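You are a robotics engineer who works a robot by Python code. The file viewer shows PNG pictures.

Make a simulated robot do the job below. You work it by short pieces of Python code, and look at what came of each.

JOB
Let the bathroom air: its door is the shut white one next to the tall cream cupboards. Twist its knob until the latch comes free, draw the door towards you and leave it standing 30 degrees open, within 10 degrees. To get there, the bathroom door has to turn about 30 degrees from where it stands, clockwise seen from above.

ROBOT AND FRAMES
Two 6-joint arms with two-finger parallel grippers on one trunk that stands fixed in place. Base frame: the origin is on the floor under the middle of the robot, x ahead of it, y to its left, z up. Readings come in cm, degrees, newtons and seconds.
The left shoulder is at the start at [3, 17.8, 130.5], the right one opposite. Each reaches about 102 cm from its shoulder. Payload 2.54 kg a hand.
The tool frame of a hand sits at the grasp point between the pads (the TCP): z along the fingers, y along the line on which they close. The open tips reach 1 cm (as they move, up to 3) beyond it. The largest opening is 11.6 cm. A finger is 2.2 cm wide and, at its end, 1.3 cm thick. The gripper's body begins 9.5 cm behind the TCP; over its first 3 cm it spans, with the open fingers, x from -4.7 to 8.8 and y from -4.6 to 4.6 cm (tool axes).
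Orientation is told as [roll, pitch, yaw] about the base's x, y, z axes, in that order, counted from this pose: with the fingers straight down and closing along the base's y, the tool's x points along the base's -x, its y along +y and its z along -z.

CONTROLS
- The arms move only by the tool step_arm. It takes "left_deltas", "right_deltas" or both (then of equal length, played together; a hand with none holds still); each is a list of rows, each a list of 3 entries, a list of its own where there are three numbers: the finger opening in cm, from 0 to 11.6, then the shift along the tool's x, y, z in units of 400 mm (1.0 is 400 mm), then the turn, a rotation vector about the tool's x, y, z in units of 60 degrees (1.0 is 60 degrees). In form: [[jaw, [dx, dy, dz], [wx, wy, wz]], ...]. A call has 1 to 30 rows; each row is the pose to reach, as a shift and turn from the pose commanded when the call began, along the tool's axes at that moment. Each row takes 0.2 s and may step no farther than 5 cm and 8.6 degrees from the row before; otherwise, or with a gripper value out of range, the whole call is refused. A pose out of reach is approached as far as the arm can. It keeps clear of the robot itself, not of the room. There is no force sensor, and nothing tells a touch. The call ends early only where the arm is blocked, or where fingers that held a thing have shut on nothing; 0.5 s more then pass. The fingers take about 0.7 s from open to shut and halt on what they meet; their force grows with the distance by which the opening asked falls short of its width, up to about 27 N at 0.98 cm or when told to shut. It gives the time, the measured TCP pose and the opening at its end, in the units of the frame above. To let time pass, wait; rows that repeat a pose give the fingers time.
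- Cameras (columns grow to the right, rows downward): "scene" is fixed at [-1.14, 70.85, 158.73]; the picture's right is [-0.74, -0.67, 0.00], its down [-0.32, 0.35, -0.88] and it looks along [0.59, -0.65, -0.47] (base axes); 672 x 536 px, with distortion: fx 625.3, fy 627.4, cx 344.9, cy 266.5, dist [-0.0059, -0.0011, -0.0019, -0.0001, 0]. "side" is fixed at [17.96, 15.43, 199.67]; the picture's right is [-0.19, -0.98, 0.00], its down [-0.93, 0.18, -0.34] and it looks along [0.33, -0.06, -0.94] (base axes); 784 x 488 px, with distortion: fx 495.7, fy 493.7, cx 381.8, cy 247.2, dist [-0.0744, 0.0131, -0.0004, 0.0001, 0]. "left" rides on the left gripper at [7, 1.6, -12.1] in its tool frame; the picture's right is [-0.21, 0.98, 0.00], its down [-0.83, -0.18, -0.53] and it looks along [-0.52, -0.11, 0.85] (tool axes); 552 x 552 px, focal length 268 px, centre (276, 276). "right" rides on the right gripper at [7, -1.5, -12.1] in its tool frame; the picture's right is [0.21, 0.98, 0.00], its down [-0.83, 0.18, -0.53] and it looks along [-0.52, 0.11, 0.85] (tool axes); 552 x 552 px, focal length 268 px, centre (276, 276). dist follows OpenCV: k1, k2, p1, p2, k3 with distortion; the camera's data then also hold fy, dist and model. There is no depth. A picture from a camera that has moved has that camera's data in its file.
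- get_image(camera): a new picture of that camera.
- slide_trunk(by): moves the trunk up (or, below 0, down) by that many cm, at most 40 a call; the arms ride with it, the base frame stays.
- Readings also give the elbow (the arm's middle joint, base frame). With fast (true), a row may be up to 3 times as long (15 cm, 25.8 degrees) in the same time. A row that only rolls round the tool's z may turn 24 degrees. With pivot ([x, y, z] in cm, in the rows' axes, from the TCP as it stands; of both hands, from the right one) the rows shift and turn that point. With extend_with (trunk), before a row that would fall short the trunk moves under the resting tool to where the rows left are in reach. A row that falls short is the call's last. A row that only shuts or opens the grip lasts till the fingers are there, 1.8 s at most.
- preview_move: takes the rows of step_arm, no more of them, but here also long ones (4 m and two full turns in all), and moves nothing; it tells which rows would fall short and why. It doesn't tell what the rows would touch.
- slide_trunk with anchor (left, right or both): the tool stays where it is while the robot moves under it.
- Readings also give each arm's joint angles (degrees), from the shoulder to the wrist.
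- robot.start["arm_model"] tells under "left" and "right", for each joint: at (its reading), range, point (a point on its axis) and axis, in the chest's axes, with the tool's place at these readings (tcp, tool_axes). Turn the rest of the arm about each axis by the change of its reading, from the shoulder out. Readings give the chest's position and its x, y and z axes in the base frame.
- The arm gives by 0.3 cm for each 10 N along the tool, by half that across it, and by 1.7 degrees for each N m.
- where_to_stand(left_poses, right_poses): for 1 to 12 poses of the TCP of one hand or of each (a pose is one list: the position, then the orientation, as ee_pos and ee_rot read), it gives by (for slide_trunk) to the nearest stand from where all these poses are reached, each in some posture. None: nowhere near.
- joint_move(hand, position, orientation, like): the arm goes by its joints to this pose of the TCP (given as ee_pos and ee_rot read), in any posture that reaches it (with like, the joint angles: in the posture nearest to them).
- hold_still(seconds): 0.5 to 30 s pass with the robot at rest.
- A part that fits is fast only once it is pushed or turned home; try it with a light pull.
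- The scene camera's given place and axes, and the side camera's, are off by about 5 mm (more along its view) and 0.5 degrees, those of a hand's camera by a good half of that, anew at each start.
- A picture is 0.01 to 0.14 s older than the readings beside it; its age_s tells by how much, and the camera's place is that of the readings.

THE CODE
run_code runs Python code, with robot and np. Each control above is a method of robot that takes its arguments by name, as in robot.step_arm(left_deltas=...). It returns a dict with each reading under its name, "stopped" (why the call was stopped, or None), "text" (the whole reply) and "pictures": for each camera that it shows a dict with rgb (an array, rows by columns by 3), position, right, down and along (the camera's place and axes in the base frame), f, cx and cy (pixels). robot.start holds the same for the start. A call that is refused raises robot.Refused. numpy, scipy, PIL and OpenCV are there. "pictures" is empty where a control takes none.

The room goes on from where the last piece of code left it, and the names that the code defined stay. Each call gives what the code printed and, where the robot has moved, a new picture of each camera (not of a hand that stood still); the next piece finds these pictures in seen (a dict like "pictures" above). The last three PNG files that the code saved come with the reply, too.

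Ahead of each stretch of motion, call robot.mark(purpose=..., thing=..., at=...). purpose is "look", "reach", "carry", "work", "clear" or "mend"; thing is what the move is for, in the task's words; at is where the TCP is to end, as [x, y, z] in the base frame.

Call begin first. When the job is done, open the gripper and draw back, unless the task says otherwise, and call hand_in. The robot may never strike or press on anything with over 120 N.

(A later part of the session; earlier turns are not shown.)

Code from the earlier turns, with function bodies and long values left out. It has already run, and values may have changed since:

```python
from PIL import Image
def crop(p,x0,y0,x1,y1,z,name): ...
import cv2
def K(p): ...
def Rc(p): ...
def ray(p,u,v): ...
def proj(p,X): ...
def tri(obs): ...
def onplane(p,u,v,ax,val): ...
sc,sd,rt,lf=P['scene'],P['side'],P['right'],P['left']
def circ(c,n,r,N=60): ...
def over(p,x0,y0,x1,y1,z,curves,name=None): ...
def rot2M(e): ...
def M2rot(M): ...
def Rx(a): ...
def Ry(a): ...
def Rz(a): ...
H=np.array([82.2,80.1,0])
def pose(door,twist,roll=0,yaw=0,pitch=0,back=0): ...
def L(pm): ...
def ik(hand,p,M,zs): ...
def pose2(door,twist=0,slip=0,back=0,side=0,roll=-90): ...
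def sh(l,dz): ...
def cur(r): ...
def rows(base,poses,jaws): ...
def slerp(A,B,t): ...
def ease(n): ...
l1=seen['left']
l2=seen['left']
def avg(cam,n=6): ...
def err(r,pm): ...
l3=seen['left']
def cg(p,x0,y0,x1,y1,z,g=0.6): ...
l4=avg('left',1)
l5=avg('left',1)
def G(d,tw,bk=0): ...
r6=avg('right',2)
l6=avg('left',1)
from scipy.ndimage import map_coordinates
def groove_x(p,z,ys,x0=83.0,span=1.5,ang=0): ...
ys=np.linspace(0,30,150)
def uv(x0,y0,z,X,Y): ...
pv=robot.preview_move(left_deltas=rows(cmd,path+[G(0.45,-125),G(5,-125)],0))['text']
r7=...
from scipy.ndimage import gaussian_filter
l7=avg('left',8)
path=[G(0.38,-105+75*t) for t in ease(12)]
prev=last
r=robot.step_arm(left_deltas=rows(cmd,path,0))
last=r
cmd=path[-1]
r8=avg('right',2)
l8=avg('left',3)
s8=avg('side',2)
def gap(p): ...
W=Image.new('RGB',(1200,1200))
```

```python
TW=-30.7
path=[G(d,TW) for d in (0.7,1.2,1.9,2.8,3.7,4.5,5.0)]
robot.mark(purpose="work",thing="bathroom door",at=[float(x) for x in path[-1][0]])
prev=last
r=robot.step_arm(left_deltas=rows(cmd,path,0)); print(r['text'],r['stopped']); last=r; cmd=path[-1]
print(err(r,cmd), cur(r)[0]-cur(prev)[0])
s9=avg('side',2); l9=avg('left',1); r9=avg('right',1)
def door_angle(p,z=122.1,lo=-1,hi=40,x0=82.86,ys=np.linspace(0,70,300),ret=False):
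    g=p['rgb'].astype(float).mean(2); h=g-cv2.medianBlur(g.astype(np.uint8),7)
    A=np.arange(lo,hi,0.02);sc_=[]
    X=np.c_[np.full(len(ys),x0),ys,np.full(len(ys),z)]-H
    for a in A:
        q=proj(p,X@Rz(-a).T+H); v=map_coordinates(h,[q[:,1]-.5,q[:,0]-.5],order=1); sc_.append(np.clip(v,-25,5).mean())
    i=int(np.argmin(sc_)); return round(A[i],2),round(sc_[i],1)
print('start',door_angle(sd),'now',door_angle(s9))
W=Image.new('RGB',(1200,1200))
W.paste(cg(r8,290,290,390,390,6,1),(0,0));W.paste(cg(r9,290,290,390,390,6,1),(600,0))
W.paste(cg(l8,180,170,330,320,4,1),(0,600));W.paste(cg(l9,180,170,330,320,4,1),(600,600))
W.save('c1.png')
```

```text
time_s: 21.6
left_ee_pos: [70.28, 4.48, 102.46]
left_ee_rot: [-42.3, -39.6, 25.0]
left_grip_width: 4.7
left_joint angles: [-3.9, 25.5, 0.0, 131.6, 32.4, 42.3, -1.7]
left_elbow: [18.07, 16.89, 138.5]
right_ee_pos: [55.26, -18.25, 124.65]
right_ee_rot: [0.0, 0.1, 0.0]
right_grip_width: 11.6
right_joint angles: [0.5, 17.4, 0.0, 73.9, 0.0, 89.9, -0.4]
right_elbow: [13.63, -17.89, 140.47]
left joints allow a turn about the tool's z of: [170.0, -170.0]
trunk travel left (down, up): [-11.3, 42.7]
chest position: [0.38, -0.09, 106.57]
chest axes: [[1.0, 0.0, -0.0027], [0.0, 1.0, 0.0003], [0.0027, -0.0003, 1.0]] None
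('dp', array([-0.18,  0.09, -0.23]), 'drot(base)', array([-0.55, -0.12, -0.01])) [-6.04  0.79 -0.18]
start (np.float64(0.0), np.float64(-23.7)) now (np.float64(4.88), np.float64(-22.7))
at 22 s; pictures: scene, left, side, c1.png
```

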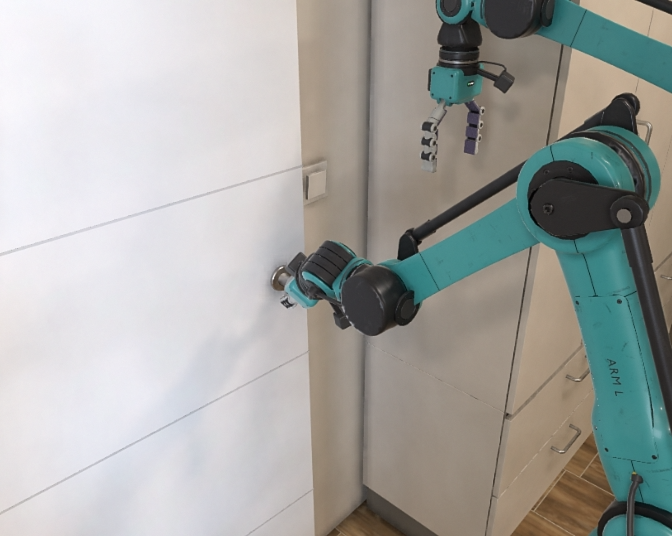

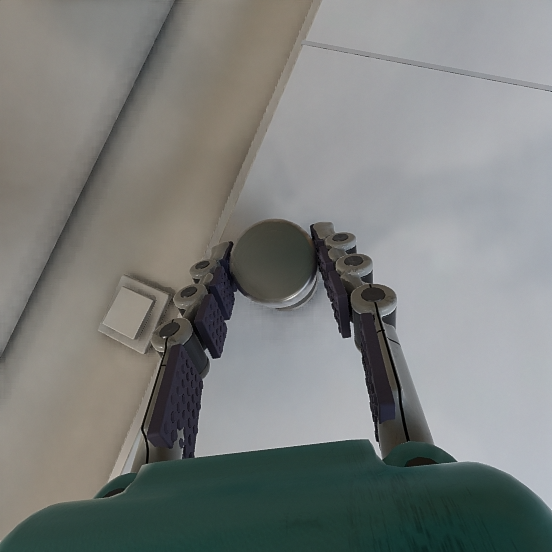

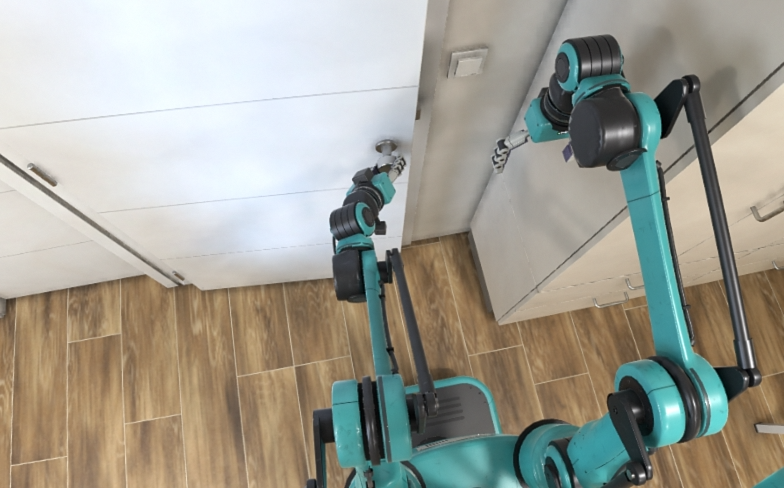

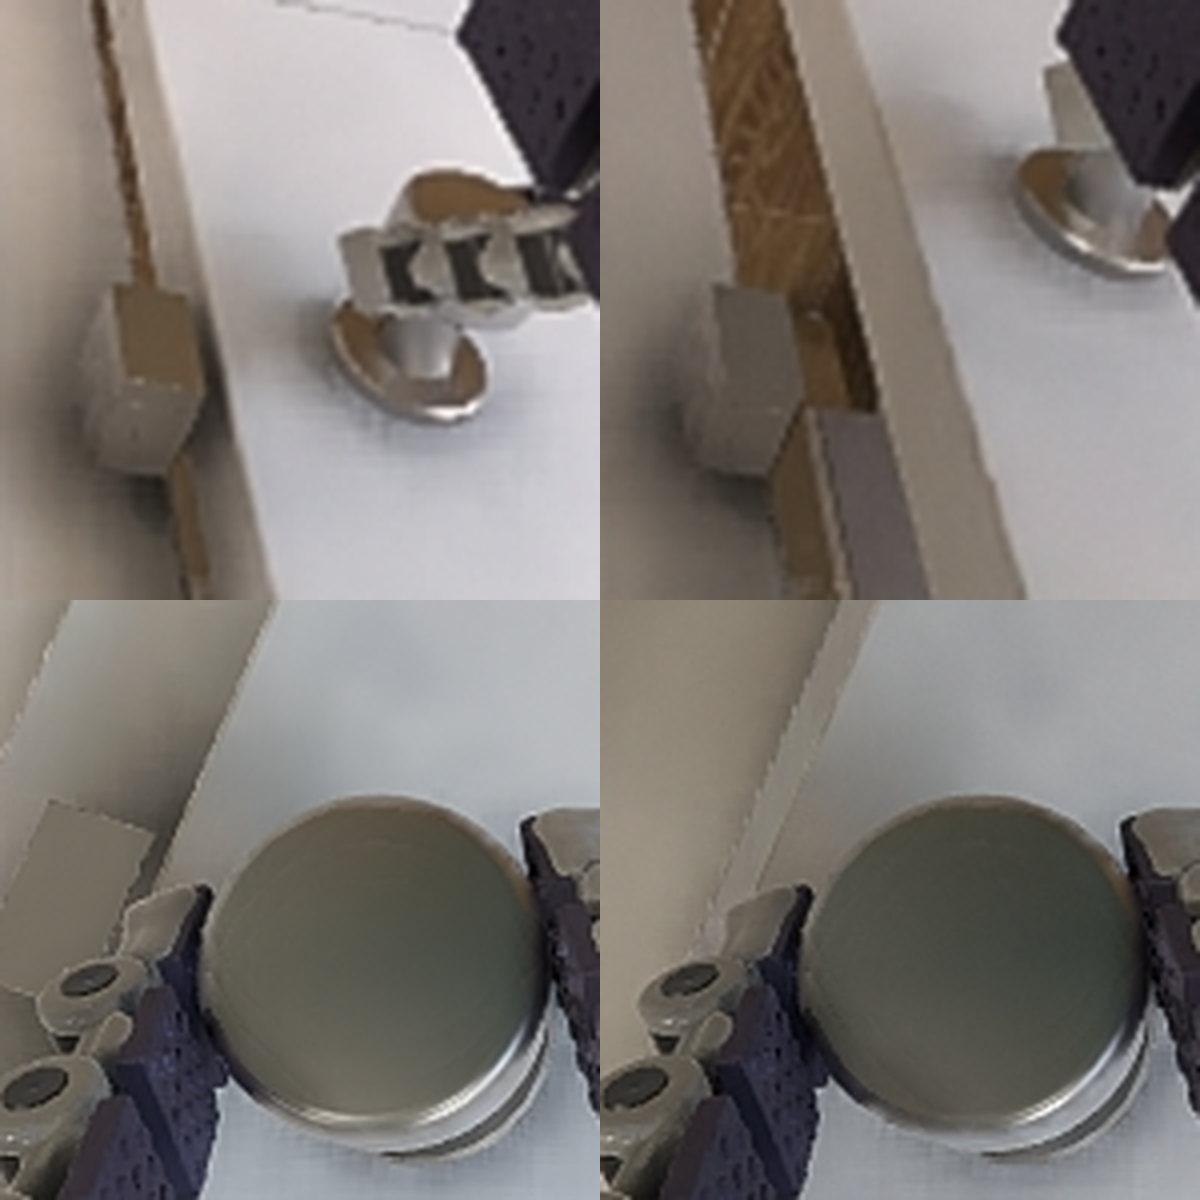

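```python
def edge_y(p,a,zs):
    g=p['rgb'].astype(float)[...,2]; Y=np.arange(-3.9,-2.0,0.02);pr=[]
    for y in Y:
        X=np.c_[np.full(len(zs),82.86),np.full(len(zs),y),zs]-H
        q=proj(p,X@Rz(-a).T+H); pr.append(map_coordinates(g,[q[:,1]-.5,q[:,0]-.5],order=1).mean())
    d=np.gradient(pr); w=np.clip(d-0.5*d.max(),0,None); return (w*Y).sum()/w.sum()
zs=np.linspace(112,130,200)
print(edge_y(sd,0,zs),edge_y(s8,0.21,zs),edge_y(s9,4.88,zs))
n=22
v=np.minimum(1,np.minimum((np.arange(n)+0.8)/3.5,(n-np.arange(n)-0.5)/5.5));tt=np.cumsum(v)/v.sum()
swing=[G(5+25.1*t,-30.7-3*min(1,3*t)) for t in tt]; TWe=-33.7
e=swing[-1]; out=(e[0]-10*e[1][:,2],e[1])
print(robot.preview_move(left_deltas=rows(cmd,swing+[out],0))['text'])
for pm in (swing[10],swing[15],e,out): print(pm[0],ik('left',*pm,106.6))
```

```text
-2.9907808510454474 -2.9936460879144633 -3.0007003874840144
every row is in reach
[ 53.19   9.23 102.68] (array([  9.1 ,   9.06, 140.53, -50.4 ,  60.84,  26.14]), array([ 38.8 ,  23.61, 116.32]))
[ 44.72  13.32 102.68] (array([ 21.44,   1.96, 141.7 , -55.05,  76.33,  38.72]), array([ 32.2 ,  29.36, 116.32]))
[ 39.47  16.55 102.68] (array([ 31.74,  -0.66, 141.75, -56.16,  88.66,  47.19]), array([ 28.28,  33.55, 116.32]))
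[ 34.9   23.49 108.24] (array([ 47.42,  -8.69, 127.05, -55.36, 101.65,  56.04]), array([ 23.71,  40.49, 121.88]))
at 22 s; pictures: scene, side
```

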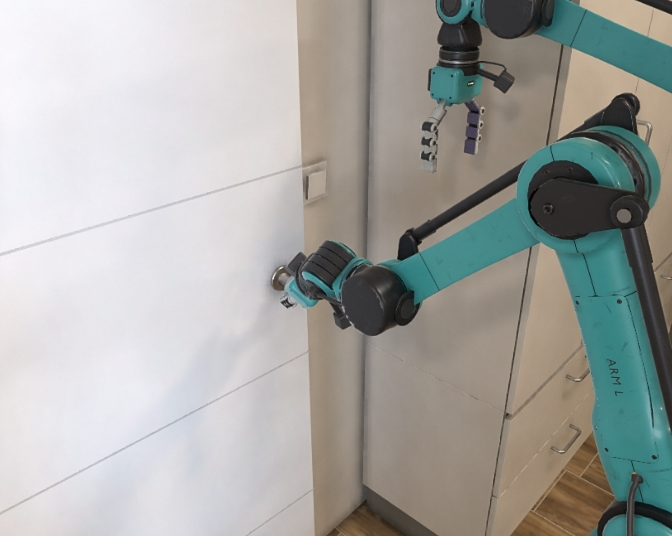

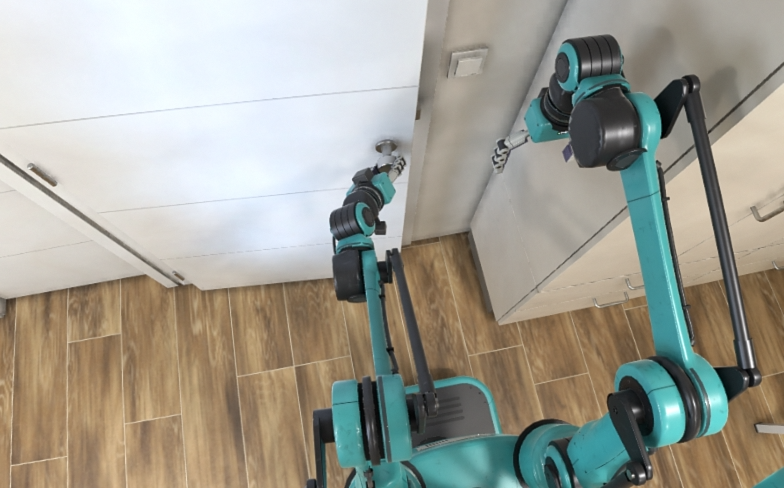

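```python
robot.mark(purpose="work",thing="bathroom door",at=[float(x) for x in swing[-1][0]])
r=robot.step_arm(left_deltas=rows(cmd,swing,0)); print(r['text'],r['stopped']); last=r; cmd=swing[-1]
print(err(r,cmd))
s10=avg('side',2); c10=avg('scene',2)
print('side',door_angle(s10),door_angle(s10,82.1),'scene',door_angle(c10,x0=83.0))
```

```text
time_s: 26.3
left_ee_pos: [39.48, 16.51, 102.52]
left_ee_rot: [-45.4, -38.1, 2.1]
left_grip_width: 4.7
left_joint angles: [32.4, -1.2, 0.0, 141.7, 56.5, 89.2, -47.4]
left_elbow: [2.59, 17.59, 142.02]
right_ee_pos: [55.29, -18.08, 124.54]
right_ee_rot: [-0.1, 0.1, 0.0]
right_grip_width: 11.6
right_joint angles: [0.5, 17.5, 0.0, 73.9, 0.0, 90.0, -0.4]
right_elbow: [13.63, -17.89, 140.47]
left joints allow a turn about the tool's z of: [120.0, -220.0]
trunk travel left (down, up): [-11.3, 42.7]
chest position: [0.2, 0.11, 106.55]
chest axes: [[1.0, 0.0, -0.0026], [0.0, 1.0, -0.0007], [0.0026, 0.0007, 1.0]] None
('dp', array([ 0.01, -0.04, -0.16]), 'drot(base)', array([-0.39,  0.08,  0.25]))
side (np.float64(30.0), np.float64(-14.4)) (np.float64(30.02), np.float64(-7.2)) scene (np.float64(30.12), np.float64(-11.3))
at 26 s; pictures: scene, left, side
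```

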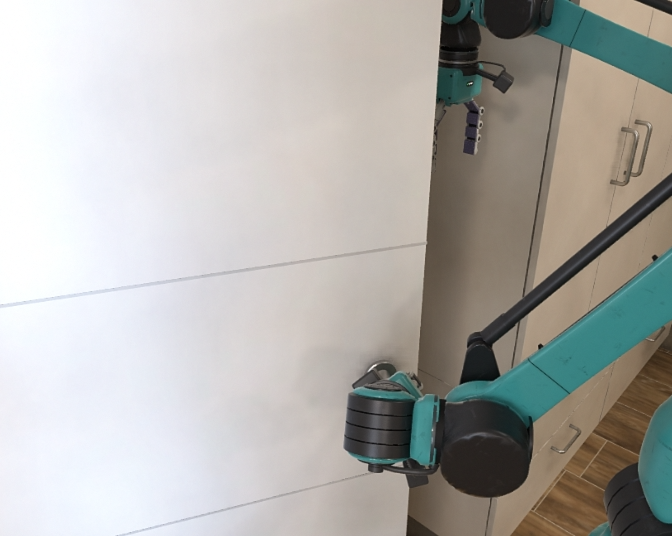

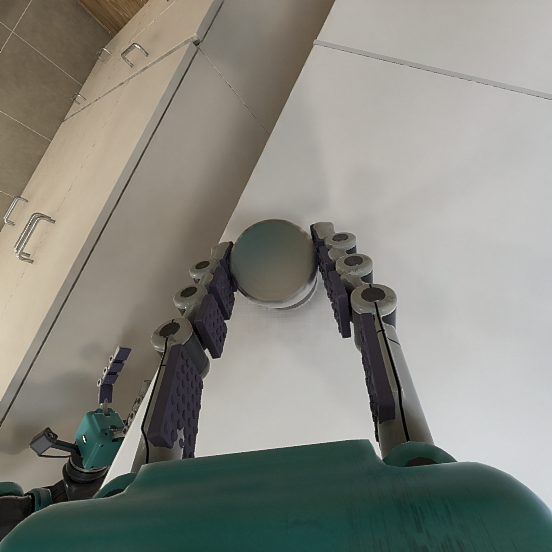

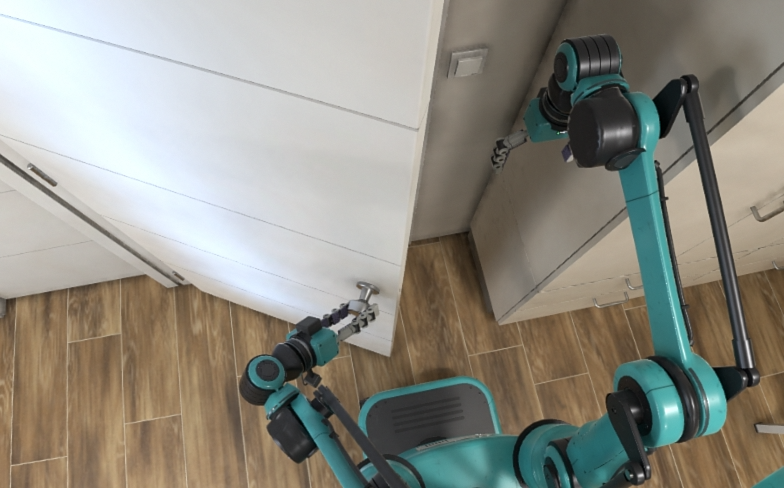

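```python
e=cmd; nrm=Rz(-30)@np.array([-1,0,0.])
ds=[0,0,0,1.2,3.8,7,10,12,13]
path=[(e[0]-d*e[1][:,2]+np.array([0,0,2.0])*(d/13)**2,e[1]) for d in ds]
jaws=[4.4,5.2,8,8.5,9,9,9,9,9]
rw=rows(cmd,path,jaws)
pv=robot.preview_move(left_deltas=rw)['text'];print(pv)
if pv.startswith('every'):
    robot.mark(purpose="clear",thing="bathroom door knob",at=[float(x) for x in path[-1][0]])
    r=robot.step_arm(left_deltas=rw); print(r['text'],r['stopped']); last=r; cmd=path[-1]
    s11=avg('side',2); c11=avg('scene',2)
    print('side',door_angle(s11),door_angle(s11,82.1),'scene',door_angle(c11,x0=83.0))
    crop(s11,330,250,430,330,10,'c1.png')
```

```text
every row is in reach
time_s: 30.1
left_ee_pos: [33.36, 25.62, 111.77]
left_ee_rot: [-44.9, -38.0, 1.7]
left_grip_width: 9.0
left_joint angles: [52.7, -12.3, 0.0, 118.4, 54.6, 105.9, -59.1]
left_elbow: [-1.69, 11.64, 141.14]
right_ee_pos: [55.27, -18.13, 124.54]
right_ee_rot: [0.0, 0.1, 0.0]
right_grip_width: 11.6
right_joint angles: [0.5, 17.6, 0.0, 73.9, 0.0, 90.0, -0.4]
right_elbow: [13.58, -18.0, 139.93]
left joints allow a turn about the tool's z of: [110.0, -230.0]
trunk travel left (down, up): [-11.3, 42.7]
chest position: [0.26, -0.07, 106.44]
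chest axes: [[1.0, 0.0, -0.002], [0.0, 1.0, -0.0003], [0.002, 0.0003, 1.0]] None
side (np.float64(30.02), np.float64(-14.3)) (np.float64(30.0), np.float64(-7.7)) scene (np.float64(30.12), np.float64(-11.1))
at 30 s; pictures: scene, left, side, c1.png
```

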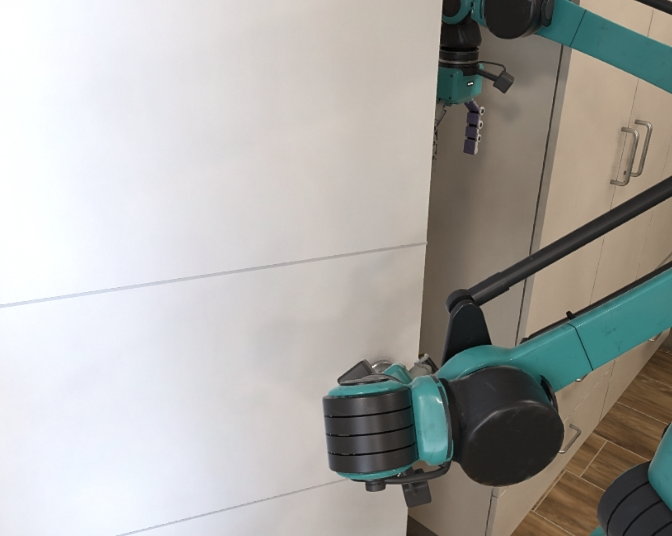

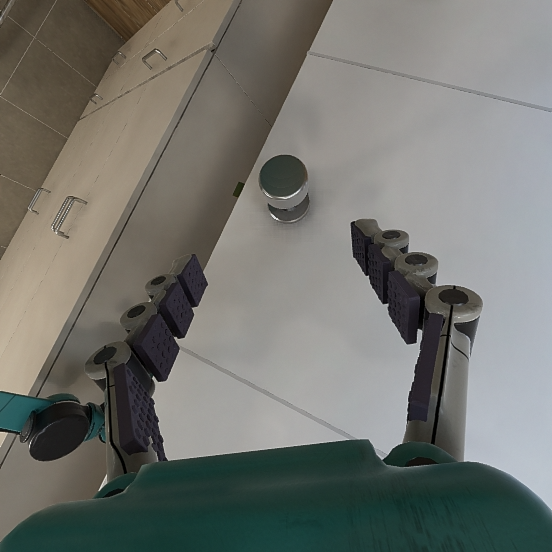

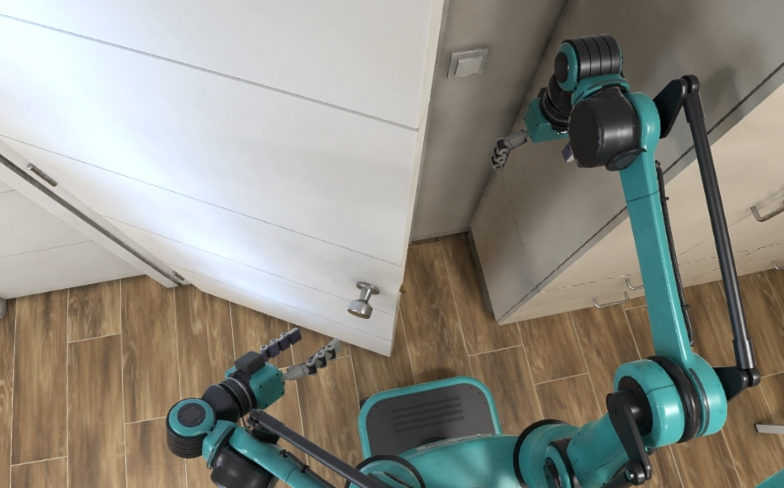

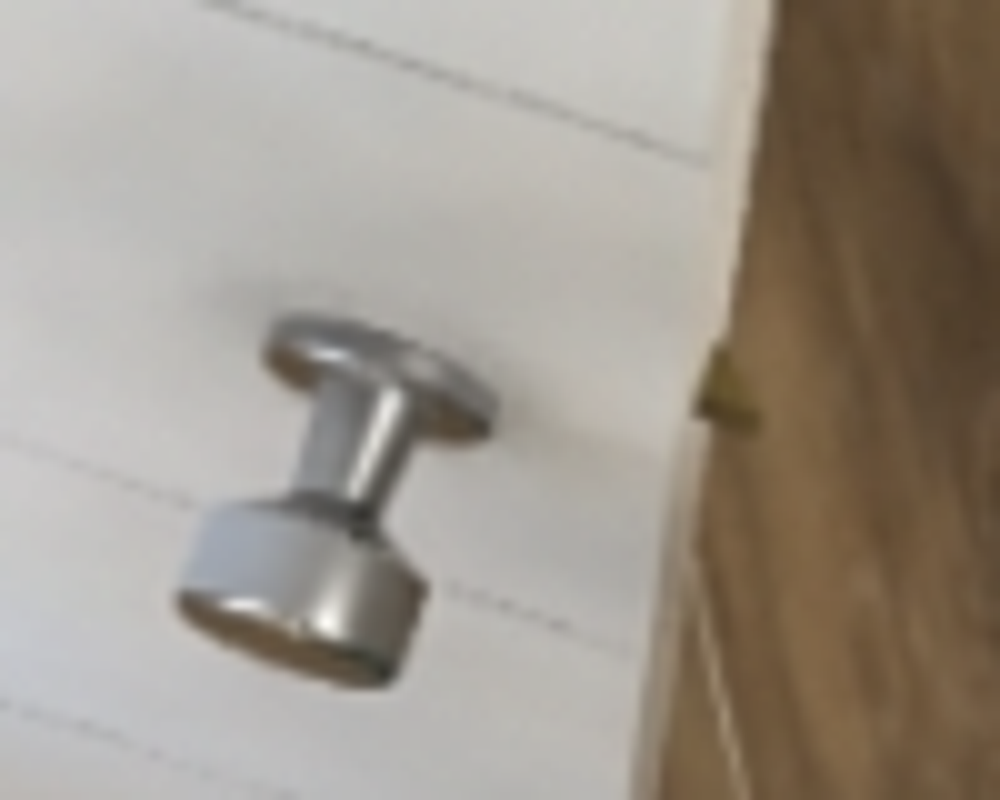

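Request:
hand_in()

```text
Handed in.
```

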